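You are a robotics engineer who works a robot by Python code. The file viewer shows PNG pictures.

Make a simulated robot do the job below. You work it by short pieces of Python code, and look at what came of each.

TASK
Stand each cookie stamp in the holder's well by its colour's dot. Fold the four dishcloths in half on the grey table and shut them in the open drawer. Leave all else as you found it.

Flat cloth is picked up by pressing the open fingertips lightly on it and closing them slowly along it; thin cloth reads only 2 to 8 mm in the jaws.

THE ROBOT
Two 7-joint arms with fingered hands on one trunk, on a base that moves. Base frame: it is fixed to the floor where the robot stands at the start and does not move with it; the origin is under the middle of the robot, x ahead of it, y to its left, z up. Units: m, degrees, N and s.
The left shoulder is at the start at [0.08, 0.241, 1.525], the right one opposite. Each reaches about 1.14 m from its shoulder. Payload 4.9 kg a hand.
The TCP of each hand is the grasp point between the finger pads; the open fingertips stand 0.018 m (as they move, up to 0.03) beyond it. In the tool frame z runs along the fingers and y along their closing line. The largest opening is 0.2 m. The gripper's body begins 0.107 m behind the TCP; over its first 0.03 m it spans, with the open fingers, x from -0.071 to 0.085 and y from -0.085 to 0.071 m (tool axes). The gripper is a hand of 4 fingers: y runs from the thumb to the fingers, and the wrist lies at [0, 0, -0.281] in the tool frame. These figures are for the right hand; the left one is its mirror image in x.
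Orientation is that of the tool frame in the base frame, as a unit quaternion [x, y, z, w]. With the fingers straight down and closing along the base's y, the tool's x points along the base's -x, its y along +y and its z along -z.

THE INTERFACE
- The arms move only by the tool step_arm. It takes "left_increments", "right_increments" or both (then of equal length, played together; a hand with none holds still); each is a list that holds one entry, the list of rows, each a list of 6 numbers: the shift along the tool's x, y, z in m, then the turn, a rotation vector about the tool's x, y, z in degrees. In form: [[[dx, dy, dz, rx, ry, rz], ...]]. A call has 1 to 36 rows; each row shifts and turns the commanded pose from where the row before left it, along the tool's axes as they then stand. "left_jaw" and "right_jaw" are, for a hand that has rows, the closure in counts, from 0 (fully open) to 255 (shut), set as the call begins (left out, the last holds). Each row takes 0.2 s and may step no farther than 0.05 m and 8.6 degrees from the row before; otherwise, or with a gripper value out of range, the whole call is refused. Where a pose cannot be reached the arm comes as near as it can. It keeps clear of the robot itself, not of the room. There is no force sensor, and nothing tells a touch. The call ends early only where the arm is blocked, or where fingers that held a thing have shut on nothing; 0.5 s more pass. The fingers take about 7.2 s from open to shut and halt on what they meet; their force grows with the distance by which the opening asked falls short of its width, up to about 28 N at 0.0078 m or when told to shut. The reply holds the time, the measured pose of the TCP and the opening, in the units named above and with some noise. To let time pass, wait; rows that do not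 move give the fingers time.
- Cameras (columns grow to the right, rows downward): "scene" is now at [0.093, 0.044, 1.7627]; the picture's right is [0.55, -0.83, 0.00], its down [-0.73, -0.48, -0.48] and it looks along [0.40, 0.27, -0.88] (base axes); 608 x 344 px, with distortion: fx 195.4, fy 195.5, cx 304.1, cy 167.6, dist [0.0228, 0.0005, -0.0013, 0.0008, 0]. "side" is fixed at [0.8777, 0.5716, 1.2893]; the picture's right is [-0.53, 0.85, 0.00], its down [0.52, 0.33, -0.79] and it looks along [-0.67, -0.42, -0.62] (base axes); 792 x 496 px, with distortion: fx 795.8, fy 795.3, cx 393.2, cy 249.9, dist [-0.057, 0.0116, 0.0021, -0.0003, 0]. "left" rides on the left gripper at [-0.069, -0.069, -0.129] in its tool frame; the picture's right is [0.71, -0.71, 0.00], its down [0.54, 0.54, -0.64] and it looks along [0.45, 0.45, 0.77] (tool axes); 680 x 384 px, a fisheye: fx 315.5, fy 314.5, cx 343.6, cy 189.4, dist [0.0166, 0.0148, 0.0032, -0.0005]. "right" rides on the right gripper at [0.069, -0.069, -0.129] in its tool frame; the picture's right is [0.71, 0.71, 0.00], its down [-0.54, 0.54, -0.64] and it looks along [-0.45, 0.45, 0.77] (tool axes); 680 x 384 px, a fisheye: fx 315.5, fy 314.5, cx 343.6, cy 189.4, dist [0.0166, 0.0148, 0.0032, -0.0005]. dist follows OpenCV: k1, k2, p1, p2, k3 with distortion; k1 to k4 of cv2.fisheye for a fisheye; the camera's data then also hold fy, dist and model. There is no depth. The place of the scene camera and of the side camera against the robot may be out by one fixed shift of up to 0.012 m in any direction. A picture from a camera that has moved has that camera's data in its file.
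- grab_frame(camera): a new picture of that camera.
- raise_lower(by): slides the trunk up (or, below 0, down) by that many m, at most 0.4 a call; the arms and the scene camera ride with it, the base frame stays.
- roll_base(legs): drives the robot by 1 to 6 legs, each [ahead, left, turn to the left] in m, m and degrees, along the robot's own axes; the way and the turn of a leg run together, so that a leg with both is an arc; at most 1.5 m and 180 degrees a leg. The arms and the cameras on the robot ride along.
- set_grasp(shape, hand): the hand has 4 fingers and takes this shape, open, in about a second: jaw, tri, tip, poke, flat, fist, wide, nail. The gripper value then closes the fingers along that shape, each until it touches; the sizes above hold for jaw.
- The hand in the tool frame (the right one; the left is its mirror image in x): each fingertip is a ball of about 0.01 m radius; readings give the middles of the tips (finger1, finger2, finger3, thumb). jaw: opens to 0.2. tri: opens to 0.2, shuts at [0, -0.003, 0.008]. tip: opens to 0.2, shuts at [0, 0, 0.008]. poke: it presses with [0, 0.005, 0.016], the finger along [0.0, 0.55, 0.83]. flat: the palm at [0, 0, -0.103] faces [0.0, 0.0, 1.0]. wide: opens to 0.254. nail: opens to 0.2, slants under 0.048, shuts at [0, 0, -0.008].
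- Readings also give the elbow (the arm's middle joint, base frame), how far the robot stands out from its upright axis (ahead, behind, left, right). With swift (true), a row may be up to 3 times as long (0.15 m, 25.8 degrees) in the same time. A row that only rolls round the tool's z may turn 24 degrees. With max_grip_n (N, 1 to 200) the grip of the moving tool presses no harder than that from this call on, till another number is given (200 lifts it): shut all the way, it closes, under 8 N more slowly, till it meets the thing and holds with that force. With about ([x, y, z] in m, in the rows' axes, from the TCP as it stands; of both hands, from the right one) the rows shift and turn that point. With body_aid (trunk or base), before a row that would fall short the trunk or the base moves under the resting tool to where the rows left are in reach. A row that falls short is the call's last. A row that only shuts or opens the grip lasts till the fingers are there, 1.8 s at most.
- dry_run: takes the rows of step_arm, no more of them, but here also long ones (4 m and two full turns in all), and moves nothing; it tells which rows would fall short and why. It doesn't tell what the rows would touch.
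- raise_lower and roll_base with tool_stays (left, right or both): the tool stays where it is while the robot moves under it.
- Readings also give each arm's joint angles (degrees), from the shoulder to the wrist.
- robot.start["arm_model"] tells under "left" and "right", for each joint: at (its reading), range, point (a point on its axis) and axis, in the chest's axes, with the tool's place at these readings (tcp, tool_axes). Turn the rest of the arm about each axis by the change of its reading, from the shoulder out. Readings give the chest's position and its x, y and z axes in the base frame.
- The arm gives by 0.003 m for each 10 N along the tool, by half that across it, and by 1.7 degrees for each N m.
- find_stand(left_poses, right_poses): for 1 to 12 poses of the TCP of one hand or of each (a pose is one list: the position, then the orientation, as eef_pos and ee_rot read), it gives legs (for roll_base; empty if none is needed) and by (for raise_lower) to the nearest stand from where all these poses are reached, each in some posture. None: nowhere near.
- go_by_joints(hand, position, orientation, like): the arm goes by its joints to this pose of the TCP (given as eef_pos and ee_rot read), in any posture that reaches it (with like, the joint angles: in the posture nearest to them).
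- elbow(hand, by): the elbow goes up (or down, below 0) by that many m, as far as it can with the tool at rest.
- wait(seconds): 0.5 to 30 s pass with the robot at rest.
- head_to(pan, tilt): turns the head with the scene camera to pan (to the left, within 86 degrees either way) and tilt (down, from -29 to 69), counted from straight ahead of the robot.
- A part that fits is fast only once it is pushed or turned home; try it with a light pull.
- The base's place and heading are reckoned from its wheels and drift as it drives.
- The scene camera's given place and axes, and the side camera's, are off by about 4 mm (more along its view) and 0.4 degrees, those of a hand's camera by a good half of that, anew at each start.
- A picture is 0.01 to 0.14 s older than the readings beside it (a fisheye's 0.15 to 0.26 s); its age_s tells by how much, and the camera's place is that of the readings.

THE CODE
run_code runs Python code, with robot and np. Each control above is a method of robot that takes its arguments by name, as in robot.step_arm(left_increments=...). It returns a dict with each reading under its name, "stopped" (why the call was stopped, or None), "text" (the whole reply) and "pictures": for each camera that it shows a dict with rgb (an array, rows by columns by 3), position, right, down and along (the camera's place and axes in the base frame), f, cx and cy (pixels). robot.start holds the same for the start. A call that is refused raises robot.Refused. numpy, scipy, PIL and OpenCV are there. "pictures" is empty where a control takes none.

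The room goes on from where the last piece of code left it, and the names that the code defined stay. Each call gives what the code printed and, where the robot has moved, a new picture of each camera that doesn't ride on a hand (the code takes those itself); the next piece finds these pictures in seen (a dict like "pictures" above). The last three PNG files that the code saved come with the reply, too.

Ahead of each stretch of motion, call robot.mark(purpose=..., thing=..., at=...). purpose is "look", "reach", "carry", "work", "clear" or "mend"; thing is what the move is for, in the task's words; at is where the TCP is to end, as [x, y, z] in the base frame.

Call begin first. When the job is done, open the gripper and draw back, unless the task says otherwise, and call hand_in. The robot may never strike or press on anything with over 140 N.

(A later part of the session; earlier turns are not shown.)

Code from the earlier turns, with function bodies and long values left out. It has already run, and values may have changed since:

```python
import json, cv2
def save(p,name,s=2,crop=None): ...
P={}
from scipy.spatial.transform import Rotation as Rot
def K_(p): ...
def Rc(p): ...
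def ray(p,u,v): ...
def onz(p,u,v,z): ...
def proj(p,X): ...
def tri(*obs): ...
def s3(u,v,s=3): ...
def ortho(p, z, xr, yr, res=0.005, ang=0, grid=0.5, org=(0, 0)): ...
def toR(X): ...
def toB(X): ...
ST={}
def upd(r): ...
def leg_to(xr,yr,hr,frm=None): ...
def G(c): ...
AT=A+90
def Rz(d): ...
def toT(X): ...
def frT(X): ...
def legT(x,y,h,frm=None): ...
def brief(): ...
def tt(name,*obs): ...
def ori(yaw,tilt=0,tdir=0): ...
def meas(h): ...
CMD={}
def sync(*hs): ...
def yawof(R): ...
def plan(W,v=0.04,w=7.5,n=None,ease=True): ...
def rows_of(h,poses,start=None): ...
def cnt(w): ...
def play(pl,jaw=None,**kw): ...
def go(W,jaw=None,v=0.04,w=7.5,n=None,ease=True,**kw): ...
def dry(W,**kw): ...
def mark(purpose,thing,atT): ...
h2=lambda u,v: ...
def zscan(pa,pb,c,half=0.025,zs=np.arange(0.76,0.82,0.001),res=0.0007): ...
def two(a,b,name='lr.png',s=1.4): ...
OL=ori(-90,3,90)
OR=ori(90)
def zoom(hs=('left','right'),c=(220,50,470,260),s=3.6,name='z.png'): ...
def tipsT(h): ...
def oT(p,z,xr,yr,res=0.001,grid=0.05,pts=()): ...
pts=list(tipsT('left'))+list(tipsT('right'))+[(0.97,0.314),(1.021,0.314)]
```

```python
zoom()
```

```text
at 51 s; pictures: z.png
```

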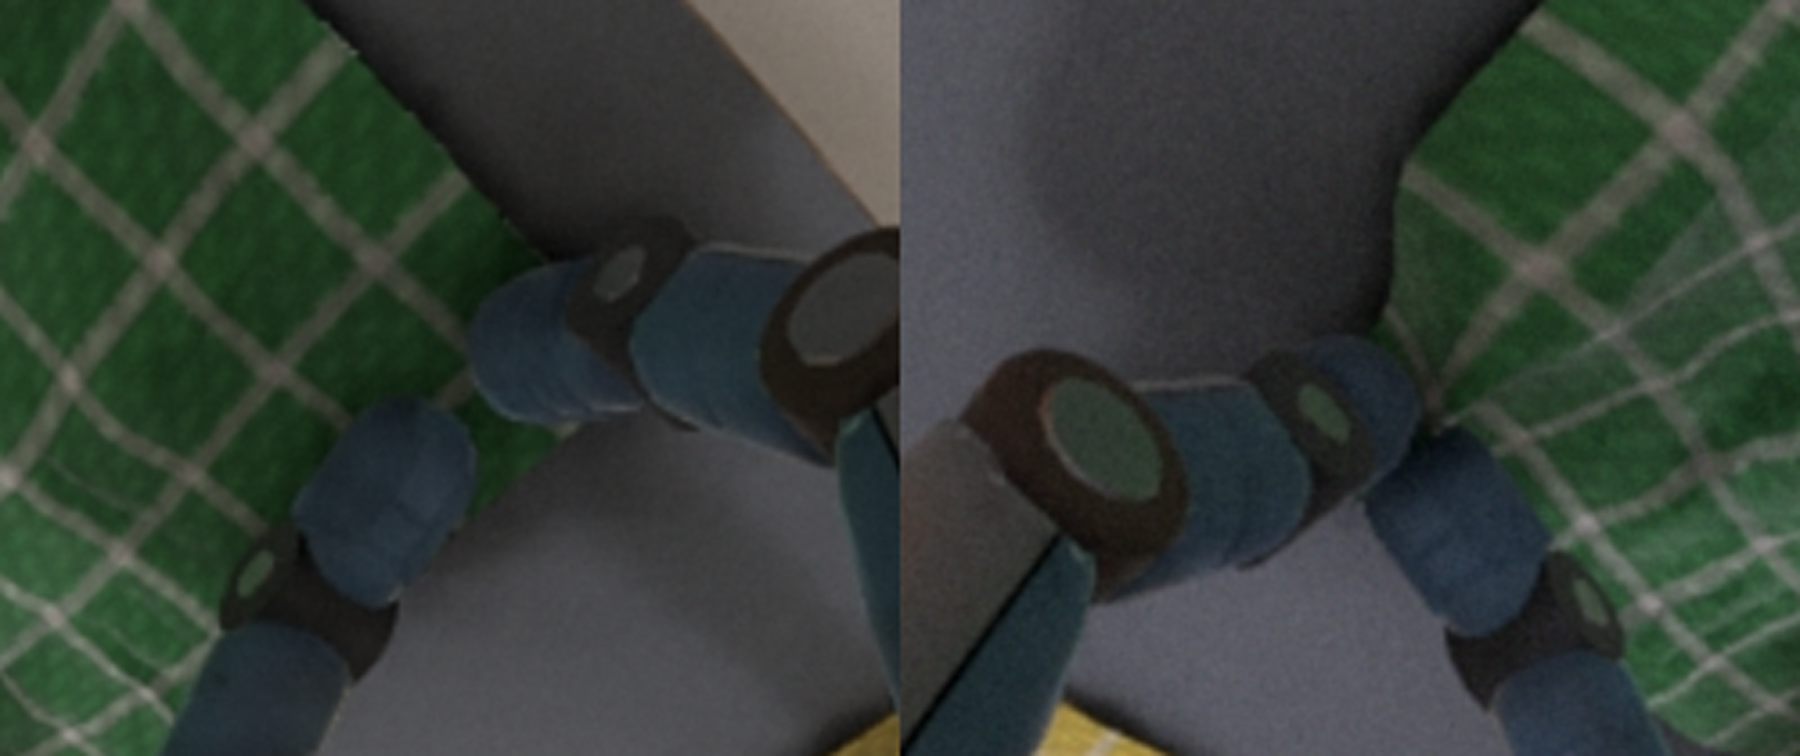

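```python
def tgo(*a,**k):
    try: return go(*a,**k)
    except RuntimeError: return None
def play(pl,jaw=None,**kw):
    N=len(next(iter(pl.values()))); r=None
    for i in range(0,N,36):
        args=dict(kw)
        for h in pl:
            args[h+'_increments']=[rows_of(h,pl[h][i:i+36])]
            if jaw and h in jaw and i==0: args[h+'_jaw']=cnt(jaw[h])
        r=upd(robot.step_arm(**args))
        for h in pl: CMD[h]=pl[h][min(i+35,N-1)]
        if r['stopped']:
            brief(); sync(*pl); raise RuntimeError('stopped')
    for h in pl:
        p,R=meas(h); ft=np.array(ST[h+'_fingertips'])
        print(h,'n',N,'at',p.round(4),'err',((p-CMD[h][0])*1000).round(1),np.degrees(Rot.from_matrix(R@CMD[h][1].T).as_rotvec()).round(1),'w',ST[h+'_gripper_width'],'f2',ft[1,1:],'th',ft[3,1:],'sp',ft[0,[0,2]])
    return r
mark('mend','green dishcloth',[0.984,0.316,0.798])
go({'left':[([0.988,0.314,0.812],OL),([0.984,0.316,0.809],OL)]},n=7,ease=False,jaw={'left':0.046})
go({'left':[([0.984,0.316,0.7978],OL)]},n=3,ease=False)
zoom()
```

```text
left n 7 at [0.9834 0.316  0.8087] err [-0.6 -0.  -0.3] [ 0.2 -0.2 -0. ] w 0.0468 f2 [0.0336 0.0086] th [-0.0333  0.0085] sp [-0.1466 -0.0138]
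left n 3 at [0.9847 0.3159 0.7995] err [ 0.7 -0.1  1.7] [ 0.1 -0.3 -0. ] w 0.0473 f2 [0.0324 0.0082] th [-0.0333  0.0085] sp [-0.1466 -0.0138]
at 53 s; pictures: scene, side, z.png
```

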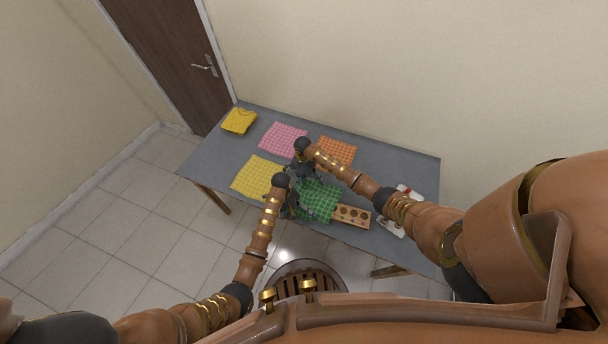

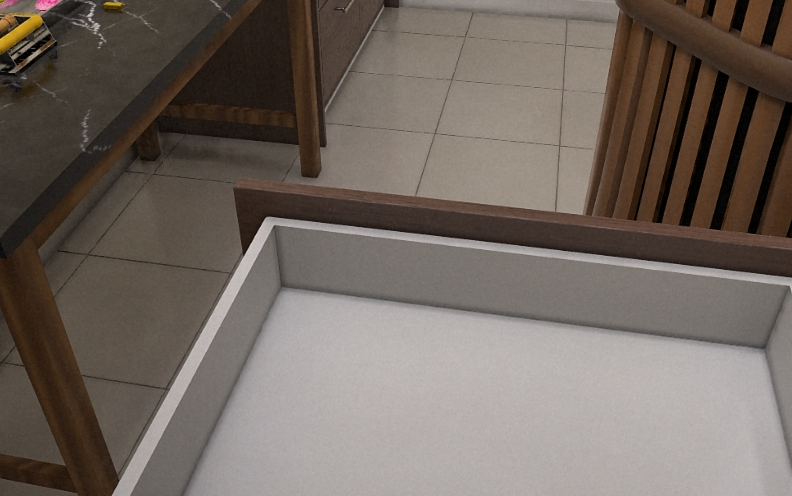

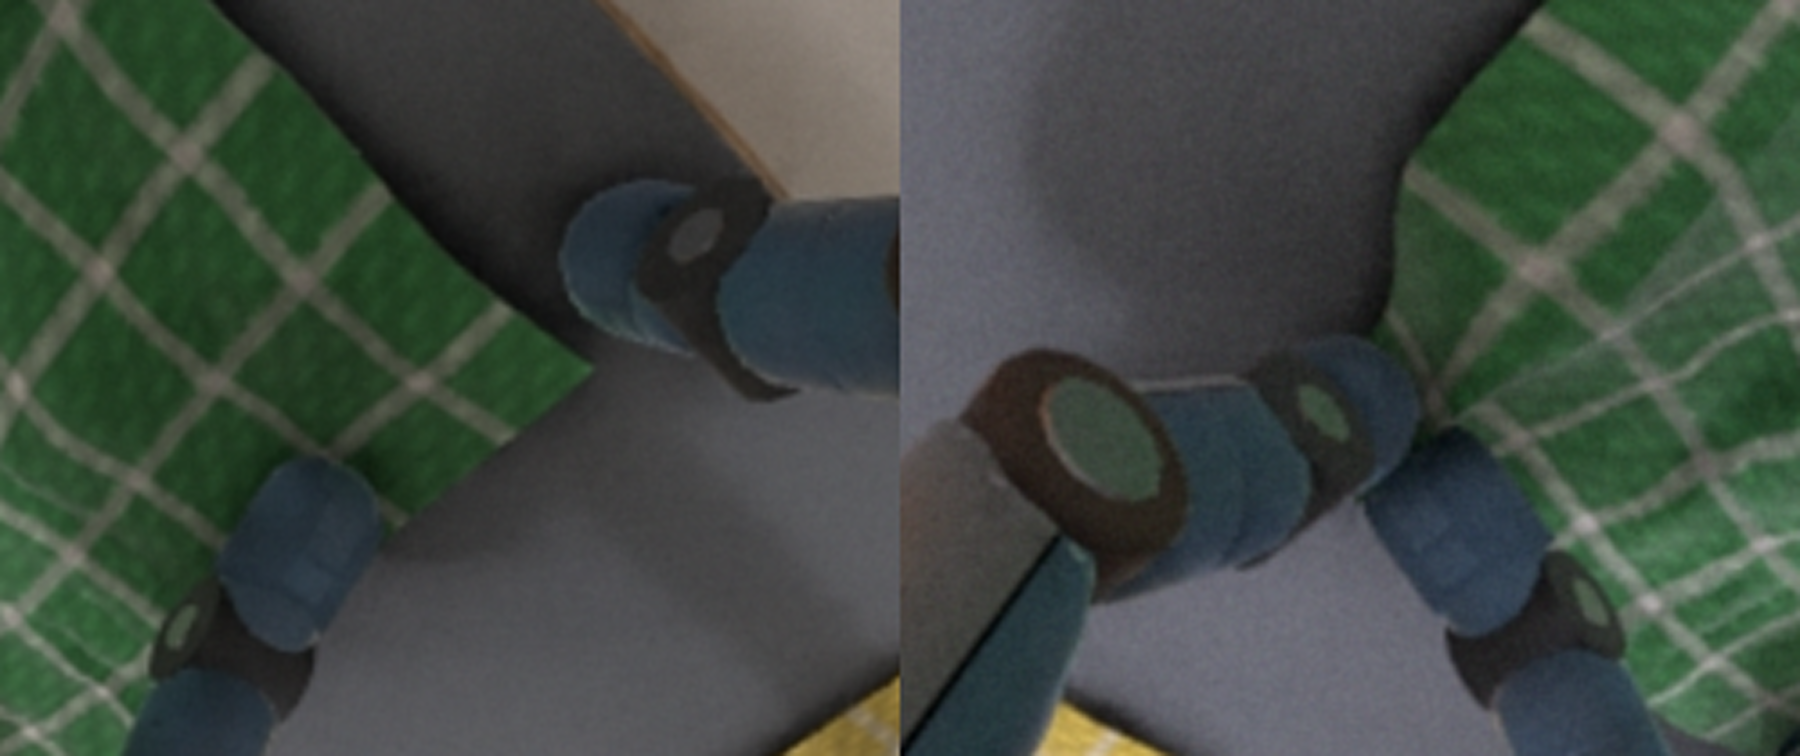

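```python
tgo({'left':[([0.992,0.316,0.7972],OL)]},n=11,ease=False,jaw={'left':0})
zoom()
```

```text
left n 11 at [0.9909 0.3164 0.7989] err [-1.1  0.4  1.7] [0.6 0.  0.2] w 0.0146 f2 [0.0215 0.0032] th [0.0025 0.0045] sp [-0.1159  0.0065]
at 58 s; pictures: scene, side, z.png
```

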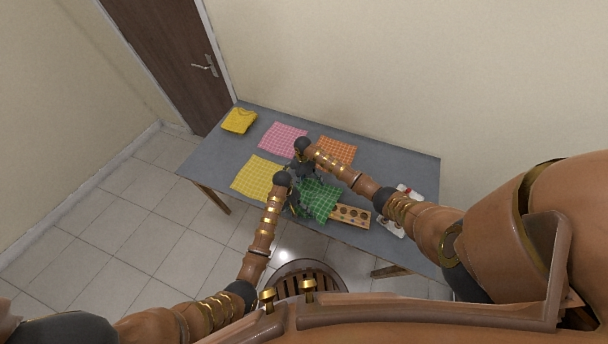

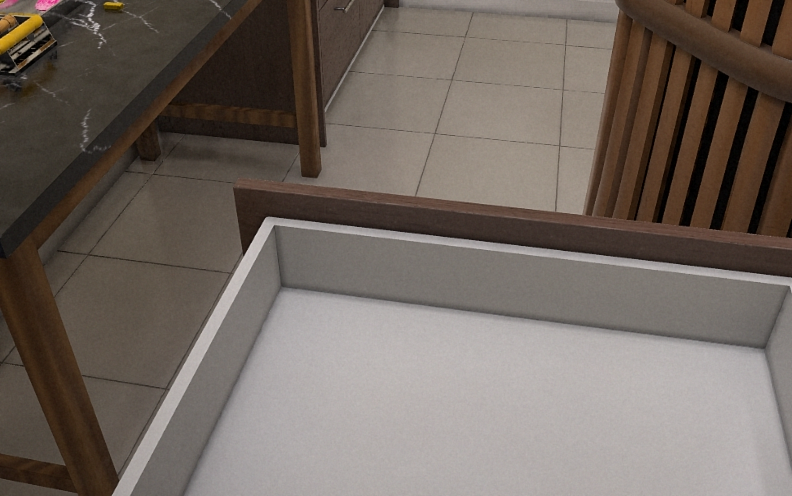

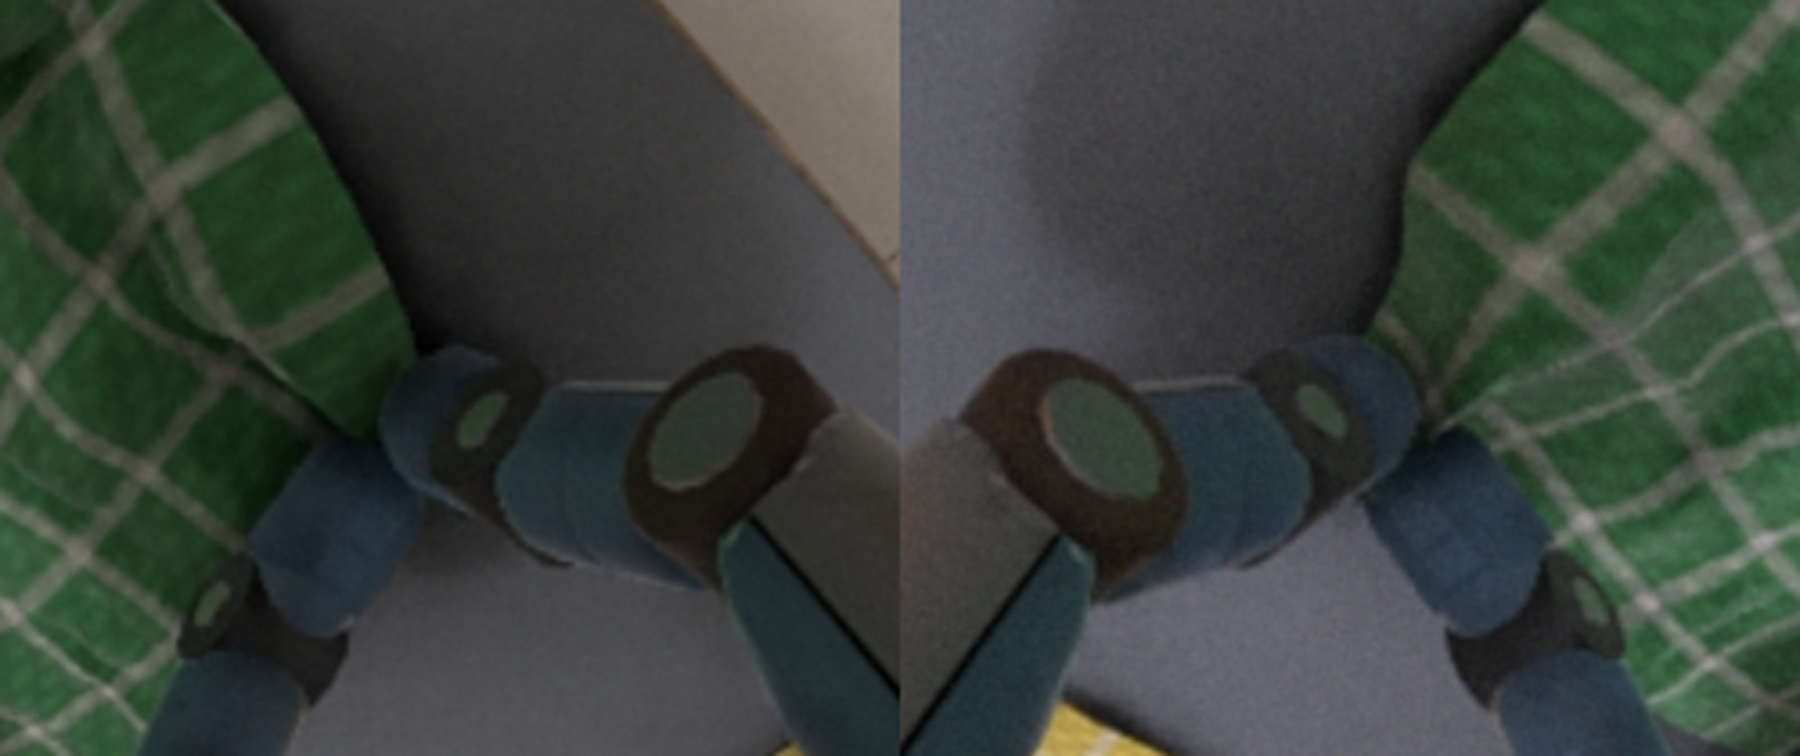

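```python
mark('work','green dishcloth',[1.1755,0.425,0.86])
OL=ori(-90)
tgo({'right':[([1.1755,0.322,0.83],OR),([1.1755,0.37,0.855],OR),([1.1755,0.425,0.86],OR)],'left':[([0.992,0.322,0.83],OL),([0.992,0.37,0.855],OL),([0.992,0.425,0.86],OL)]},v=[0.01,0.016,0.016])
P['l6'],P['r6'],P['s6']=G('left'),G('right'),G('scene')
two(P['l6'],P['r6']); save(P['s6'],'s.png',6,(220,120,440,260))
```

```text
right n 12 at [1.1746 0.4261 0.8613] err [-0.9  1.1  1.3] [-0.1  0.  -0.2] w 0.0084 f2 [0.0179 0.0051] th [-0.0005  0.0057] sp [0.1163 0.0071]
left n 12 at [0.9915 0.4247 0.8604] err [-0.5 -0.3  0.4] [-0.1 -0.1  0.2] w 0.0144 f2 [0.0215 0.0032] th [0.0025 0.0045] sp [-0.1159  0.0065]
at 61 s; pictures: scene, side, lr.png, s.png
```

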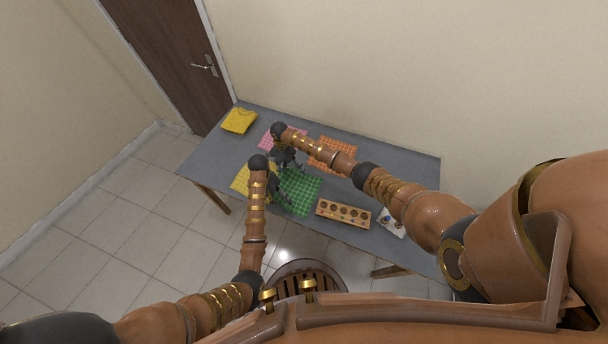

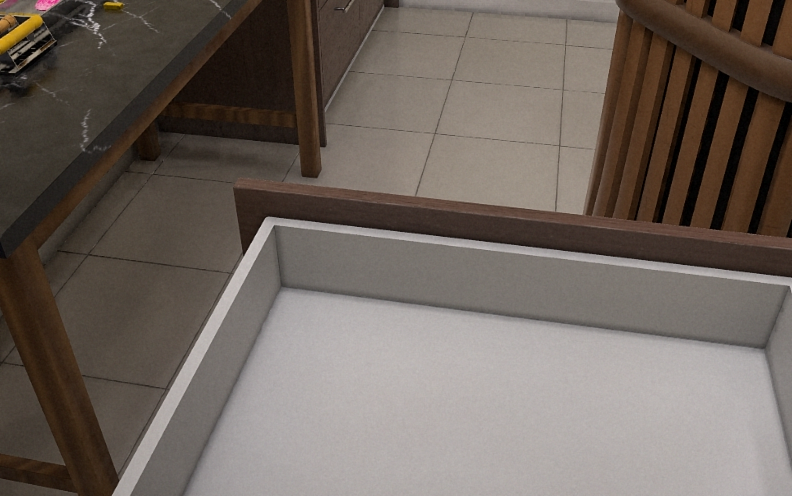

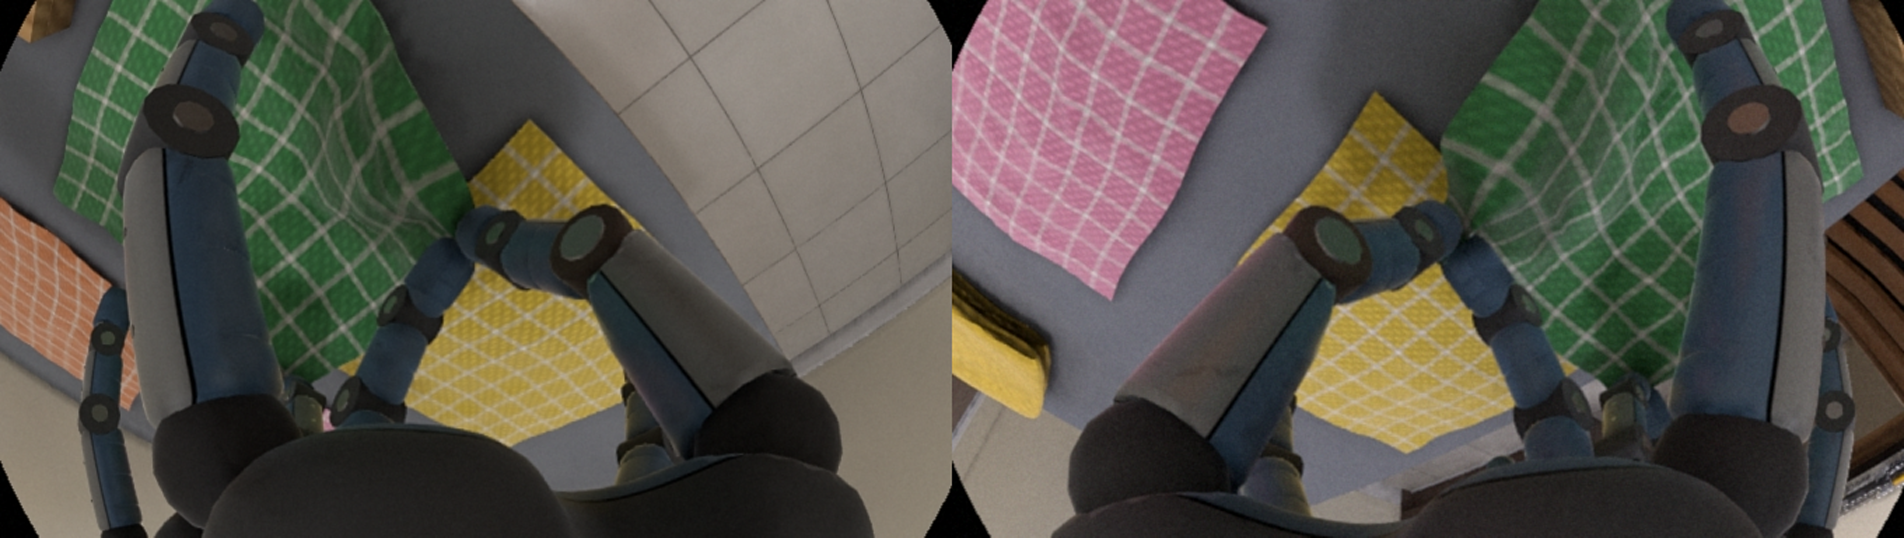

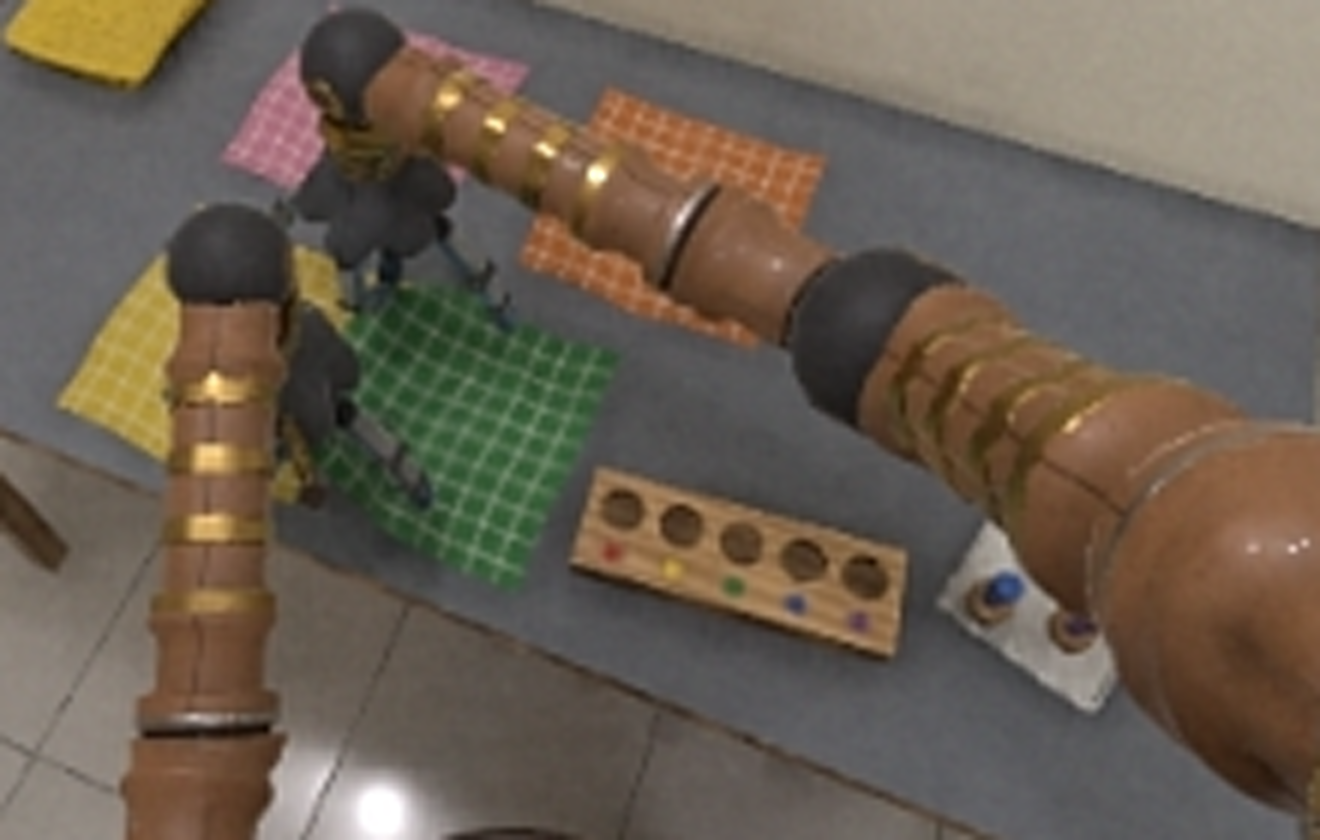

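```python
ZT=0.781
print('FR',toT(onz(P['l6'],*s3(52,190,1.4),0.785)),'NR',toT(onz(P['r6'],*s3(1861-952,176,1.4),0.785)))
f6=lambda u,v:(s3(u,v,6)[0]+220,s3(u,v,6)[1]+120)
for n_,q in [('FR',(622,352)),('NR',(520,592)),('yNL',(57,404)),('oNL',(520,263))]: print(n_,toT(onz(P['s6'],*f6(*q),0.785)))
for n_,q in [('hNL',(570,562)),('hFL',(598,467)),('hNR',(893,655)),('hFR',(908,548))]: print(n_,toT(onz(P['s6'],*f6(*q),0.81)))
```

```text
FR [1.2141 0.2074 0.785 ] NR [0.9681 0.209  0.785 ]
FR [1.219  0.2078 0.785 ]
NR [0.9677 0.2086 0.785 ]
yNL [0.9642 0.6706 0.785 ]
oNL [1.2745 0.3359 0.785 ]
hNL [1.0001 0.177  0.81  ]
hFL [1.0893 0.1854 0.81  ]
hNR [ 1.0299 -0.0882  0.81  ]
hFR [ 1.1223 -0.0798  0.81  ]
at 61 s; pictures: none, as the robot has not moved
```

```python
mark('work','fold the green dishcloth',[1.1755,0.222,0.815])
arc=[(0.38,0.092,0),(0.333,0.10,2),(0.28,0.085,5),(0.24,0.052,8),(0.222,0.028,8)]
tgo({'right':[([1.1755,y,ZT+0.006+h],OR) for y,h,a_ in arc],'left':[([0.992,y,ZT+0.006+h],ori(-90-a_)) for y,h,a_ in arc]},v=0.018)
P['l7'],P['r7'],P['s7']=G('left'),G('right'),G('scene')
two(P['l7'],P['r7']); save(P['s7'],'s.png',6,(220,120,440,260))
```

```text
right n 15 at [1.1746 0.2225 0.8154] err [-0.9  0.5  0.4] [ 0.   0.  -0.2] w 0.0084 f2 [0.0179 0.0051] th [-0.0005  0.0057] sp [0.1163 0.0071]
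left n 15 at [0.9911 0.2216 0.8146] err [-0.9 -0.4 -0.4] [-0.1  0.1  0.3] w 0.0144 f2 [0.0215 0.0032] th [0.0025 0.0045] sp [-0.1159  0.0065]
at 65 s; pictures: scene, side, lr.png, s.png
```

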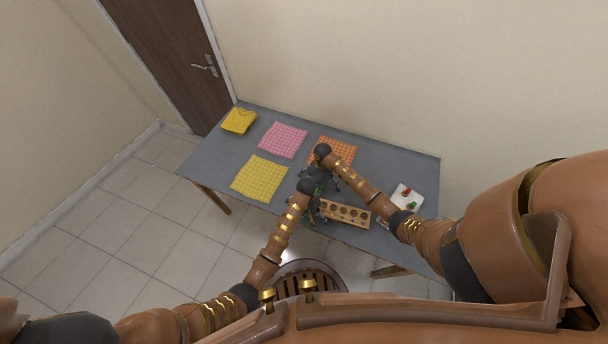

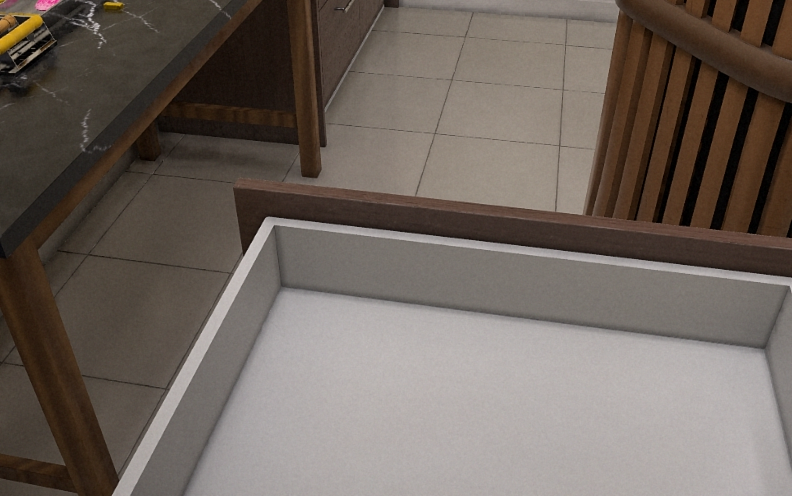

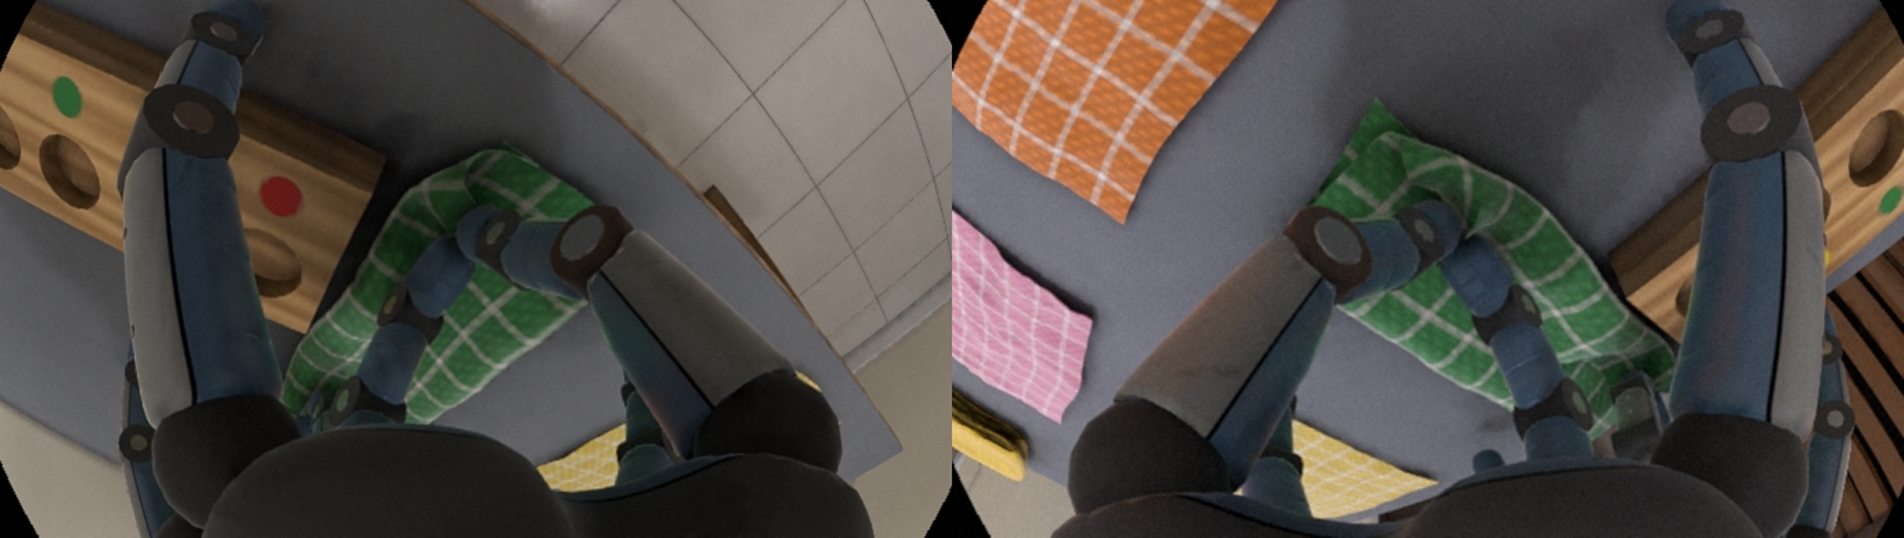

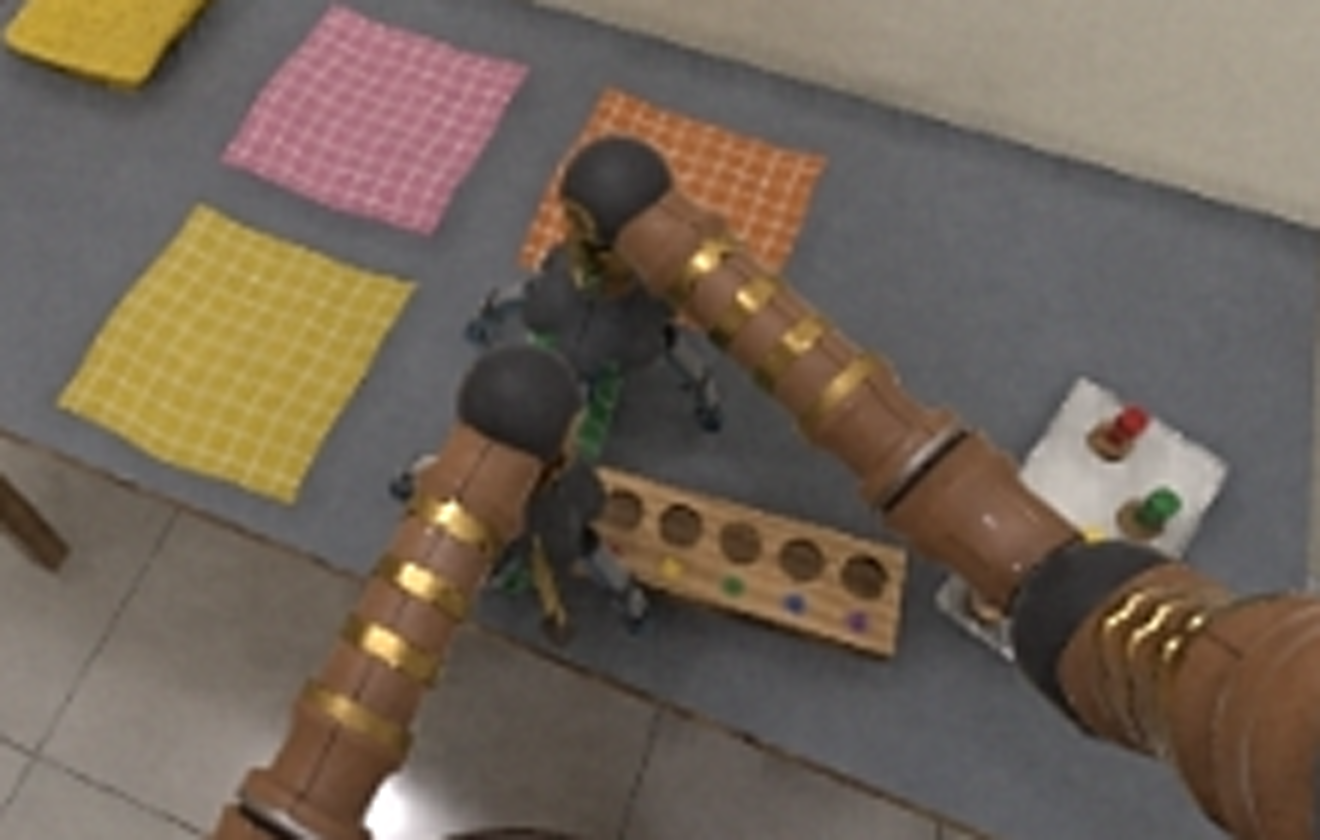

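```python
pts=list(tipsT('left'))+list(tipsT('right'))
save(np.hstack([oT(p,0.795,(0.92,1.26),(0.13,0.42),0.0004,0.02,pts) for p in (P['l7'],P['r7'])]),'m0.png',1)
zoom(c=(170,50,520,320),s=2.7)
```

```text
at 65 s; pictures: m0.png, z.png
```

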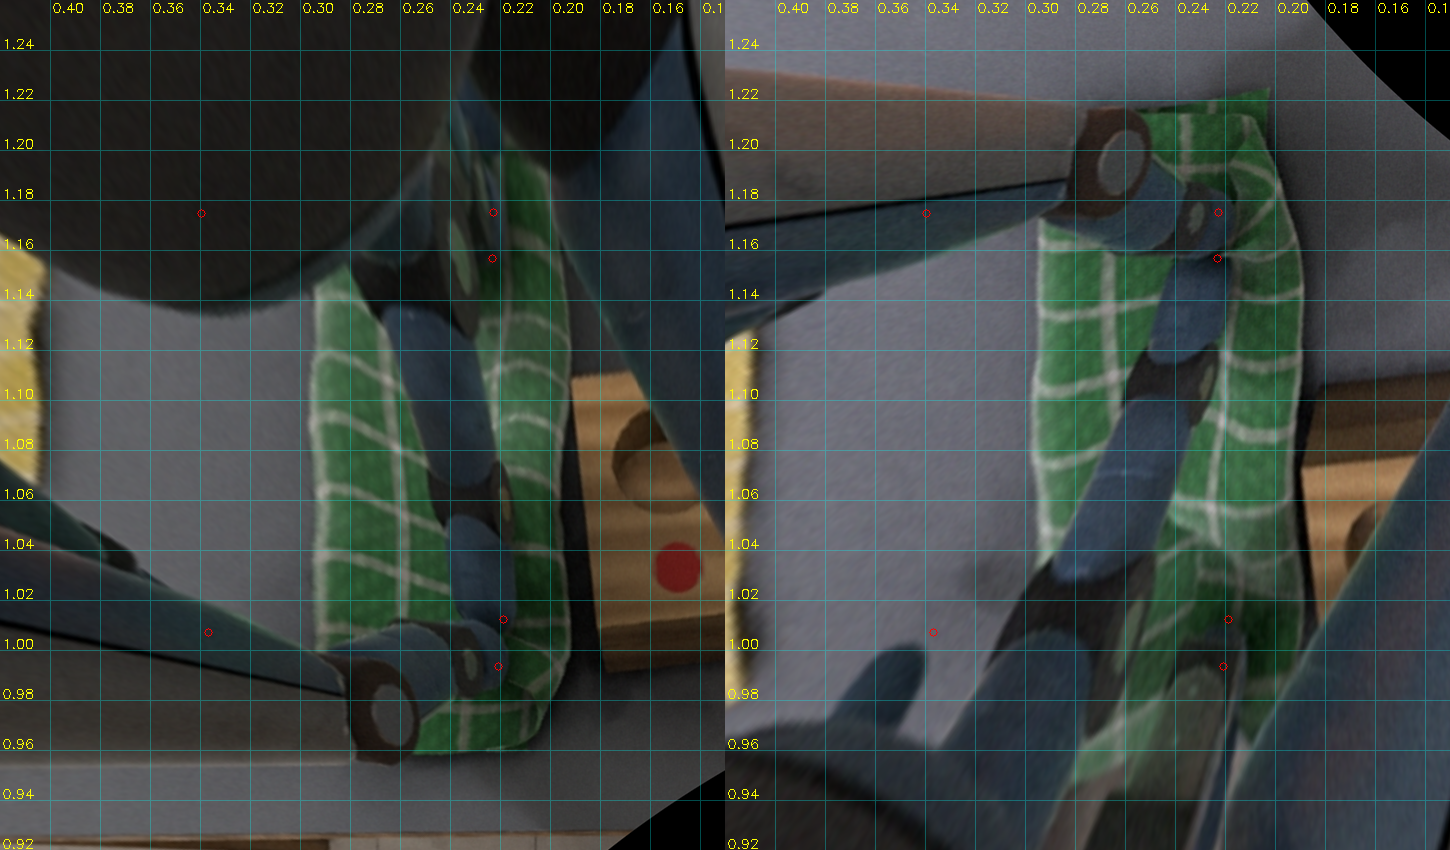

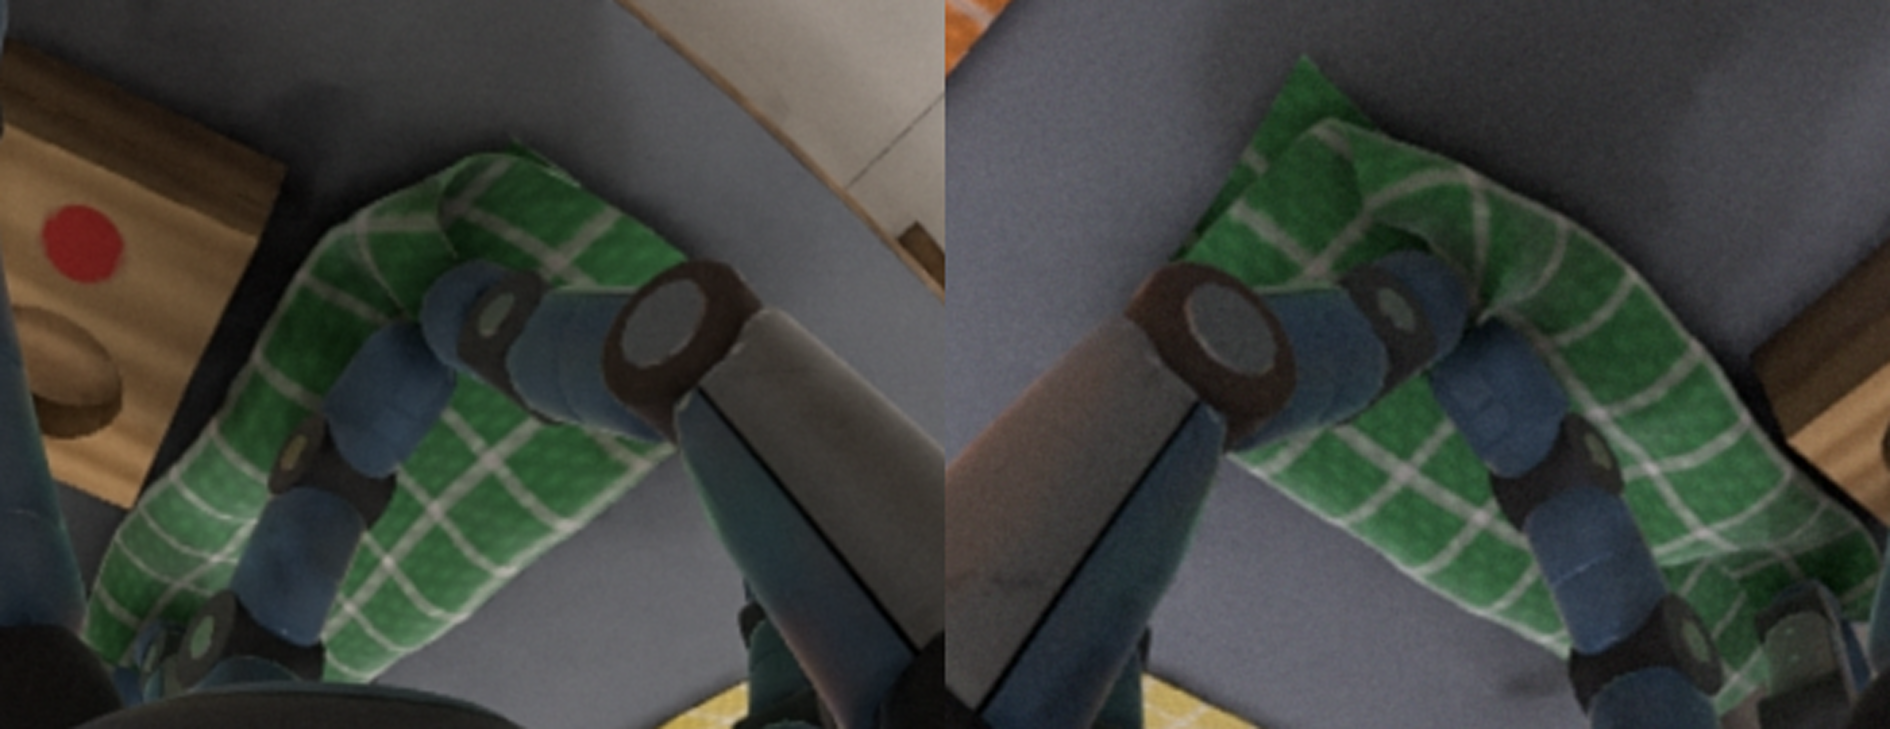

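```python
mark('mend','fold the green dishcloth',[1.1755,0.282,0.812])
arc=[(0.255,0.07,5),(0.335,0.105,0),(0.305,0.07,0),(0.282,0.025,0)]
tgo({'right':[([1.1775,y,ZT+0.006+h],OR) for y,h,a_ in arc],'left':[([0.990,y,ZT+0.006+h],ori(-90-a_)) for y,h,a_ in arc]},v=0.02)
P['l8'],P['r8']=G('left'),G('right')
pts=list(tipsT('left'))+list(tipsT('right'))
save(np.hstack([oT(p,0.795,(0.92,1.26),(0.13,0.42),0.0005,0.02,pts) for p in (P['l8'],P['r8'])]),'m0.png',1)
two(P['l8'],P['r8'])
```

```text
right n 14 at [1.1772 0.2829 0.8125] err [-0.3  0.9  0.5] [ 0.   0.  -0.2] w 0.0084 f2 [0.0179 0.0051] th [-0.0005  0.0057] sp [0.1163 0.0071]
left n 14 at [0.9896 0.2815 0.8114] err [-0.4 -0.5 -0.6] [ 0.1 -0.1 -0.1] w 0.0144 f2 [0.0215 0.0032] th [0.0025 0.0045] sp [-0.1159  0.0065]
at 68 s; pictures: scene, side, m0.png, lr.png
```

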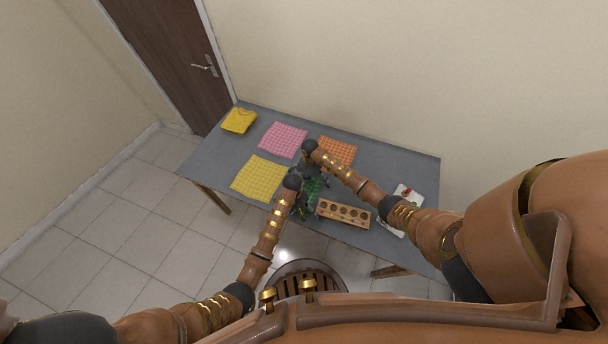

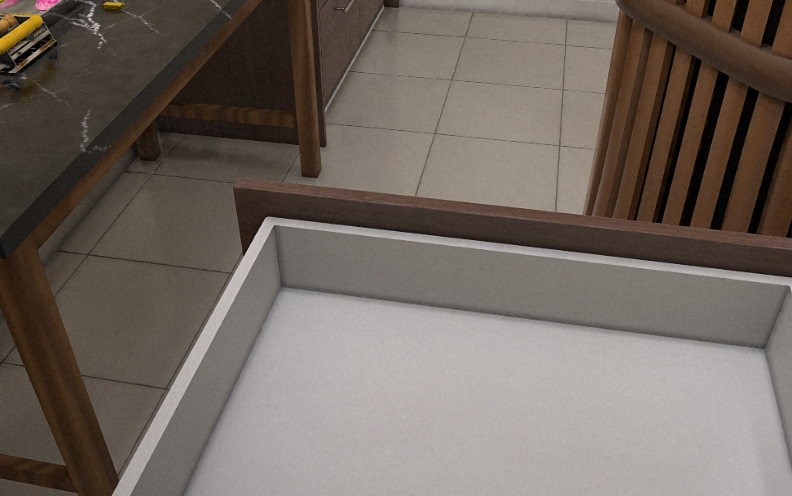

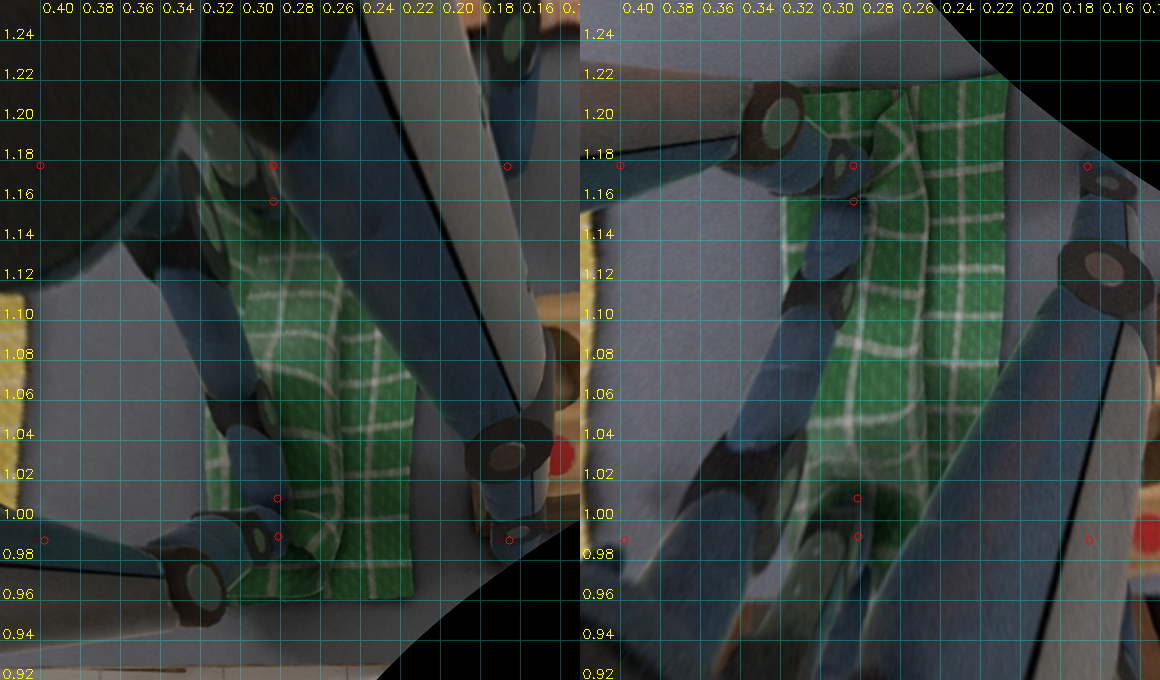

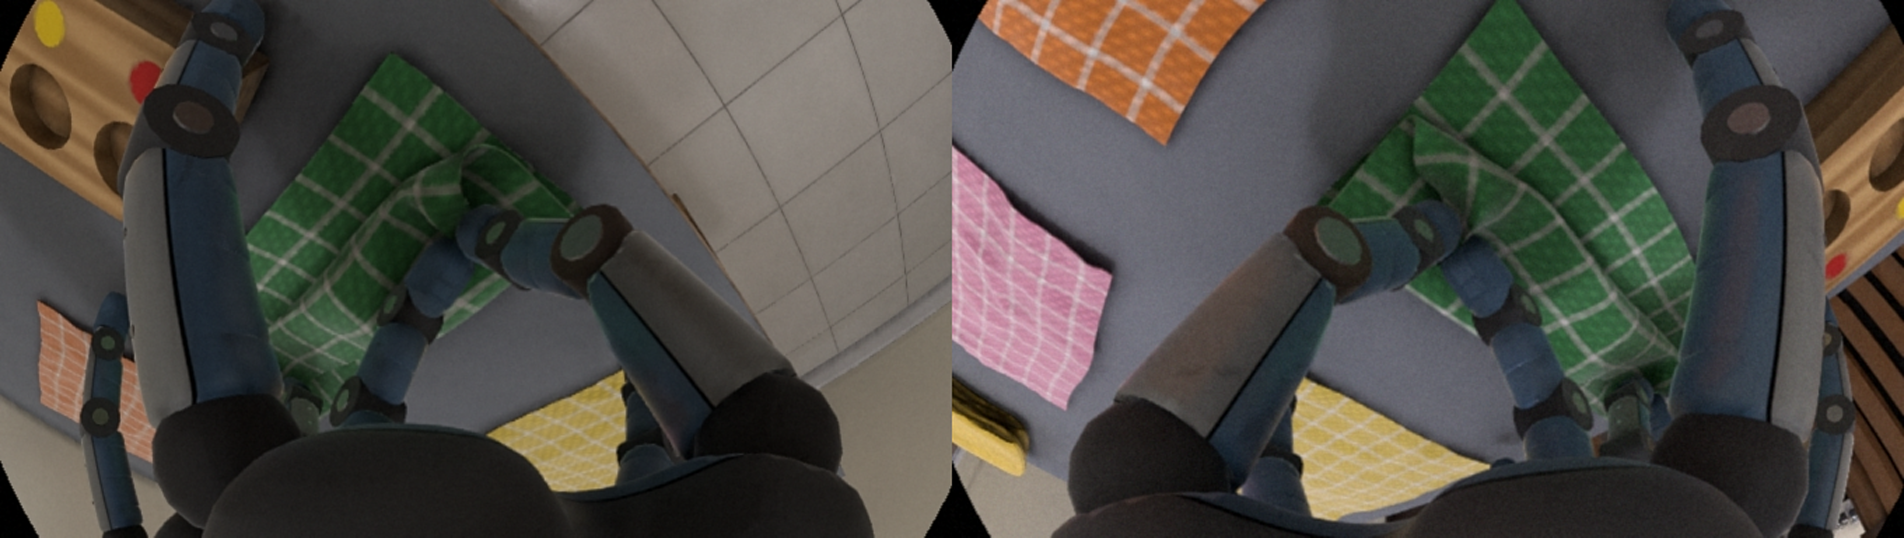

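```python
mark('clear','green dishcloth',[1.195,0.28,0.90])
tgo({'right':[([1.182,0.282,0.82],OR),([1.19,0.28,0.85],OR),([1.195,0.28,0.90],OR)],'left':[([0.985,0.282,0.82],OL),([0.977,0.28,0.85],OL),([0.972,0.28,0.90],OL)]},v=[0.003,0.012,0.025],jaw={'left':0.045,'right':0.045})
P['l9'],P['r9']=G('left'),G('right')
save(np.hstack([oT(p,0.79,(0.92,1.26),(0.13,0.42),0.0005,0.02) for p in (P['l9'],P['r9'])]),'m0.png',1)
two(P['l9'],P['r9'])
```

```text
right n 10 at [1.1944 0.2798 0.9005] err [-0.6 -0.2  0.5] [ 0.   0.  -0.2] w 0.0444 f2 [0.0315 0.0083] th [-0.0325  0.008 ] sp [ 0.1463 -0.0128]
left n 10 at [0.9716 0.2793 0.8993] err [-0.4 -0.7 -0.7] [-0.  -0.1 -0.2] w 0.0451 f2 [0.0321 0.0077] th [-0.032  0.008] sp [-0.1447 -0.0137]
at 71 s; pictures: scene, side, m0.png, lr.png
```

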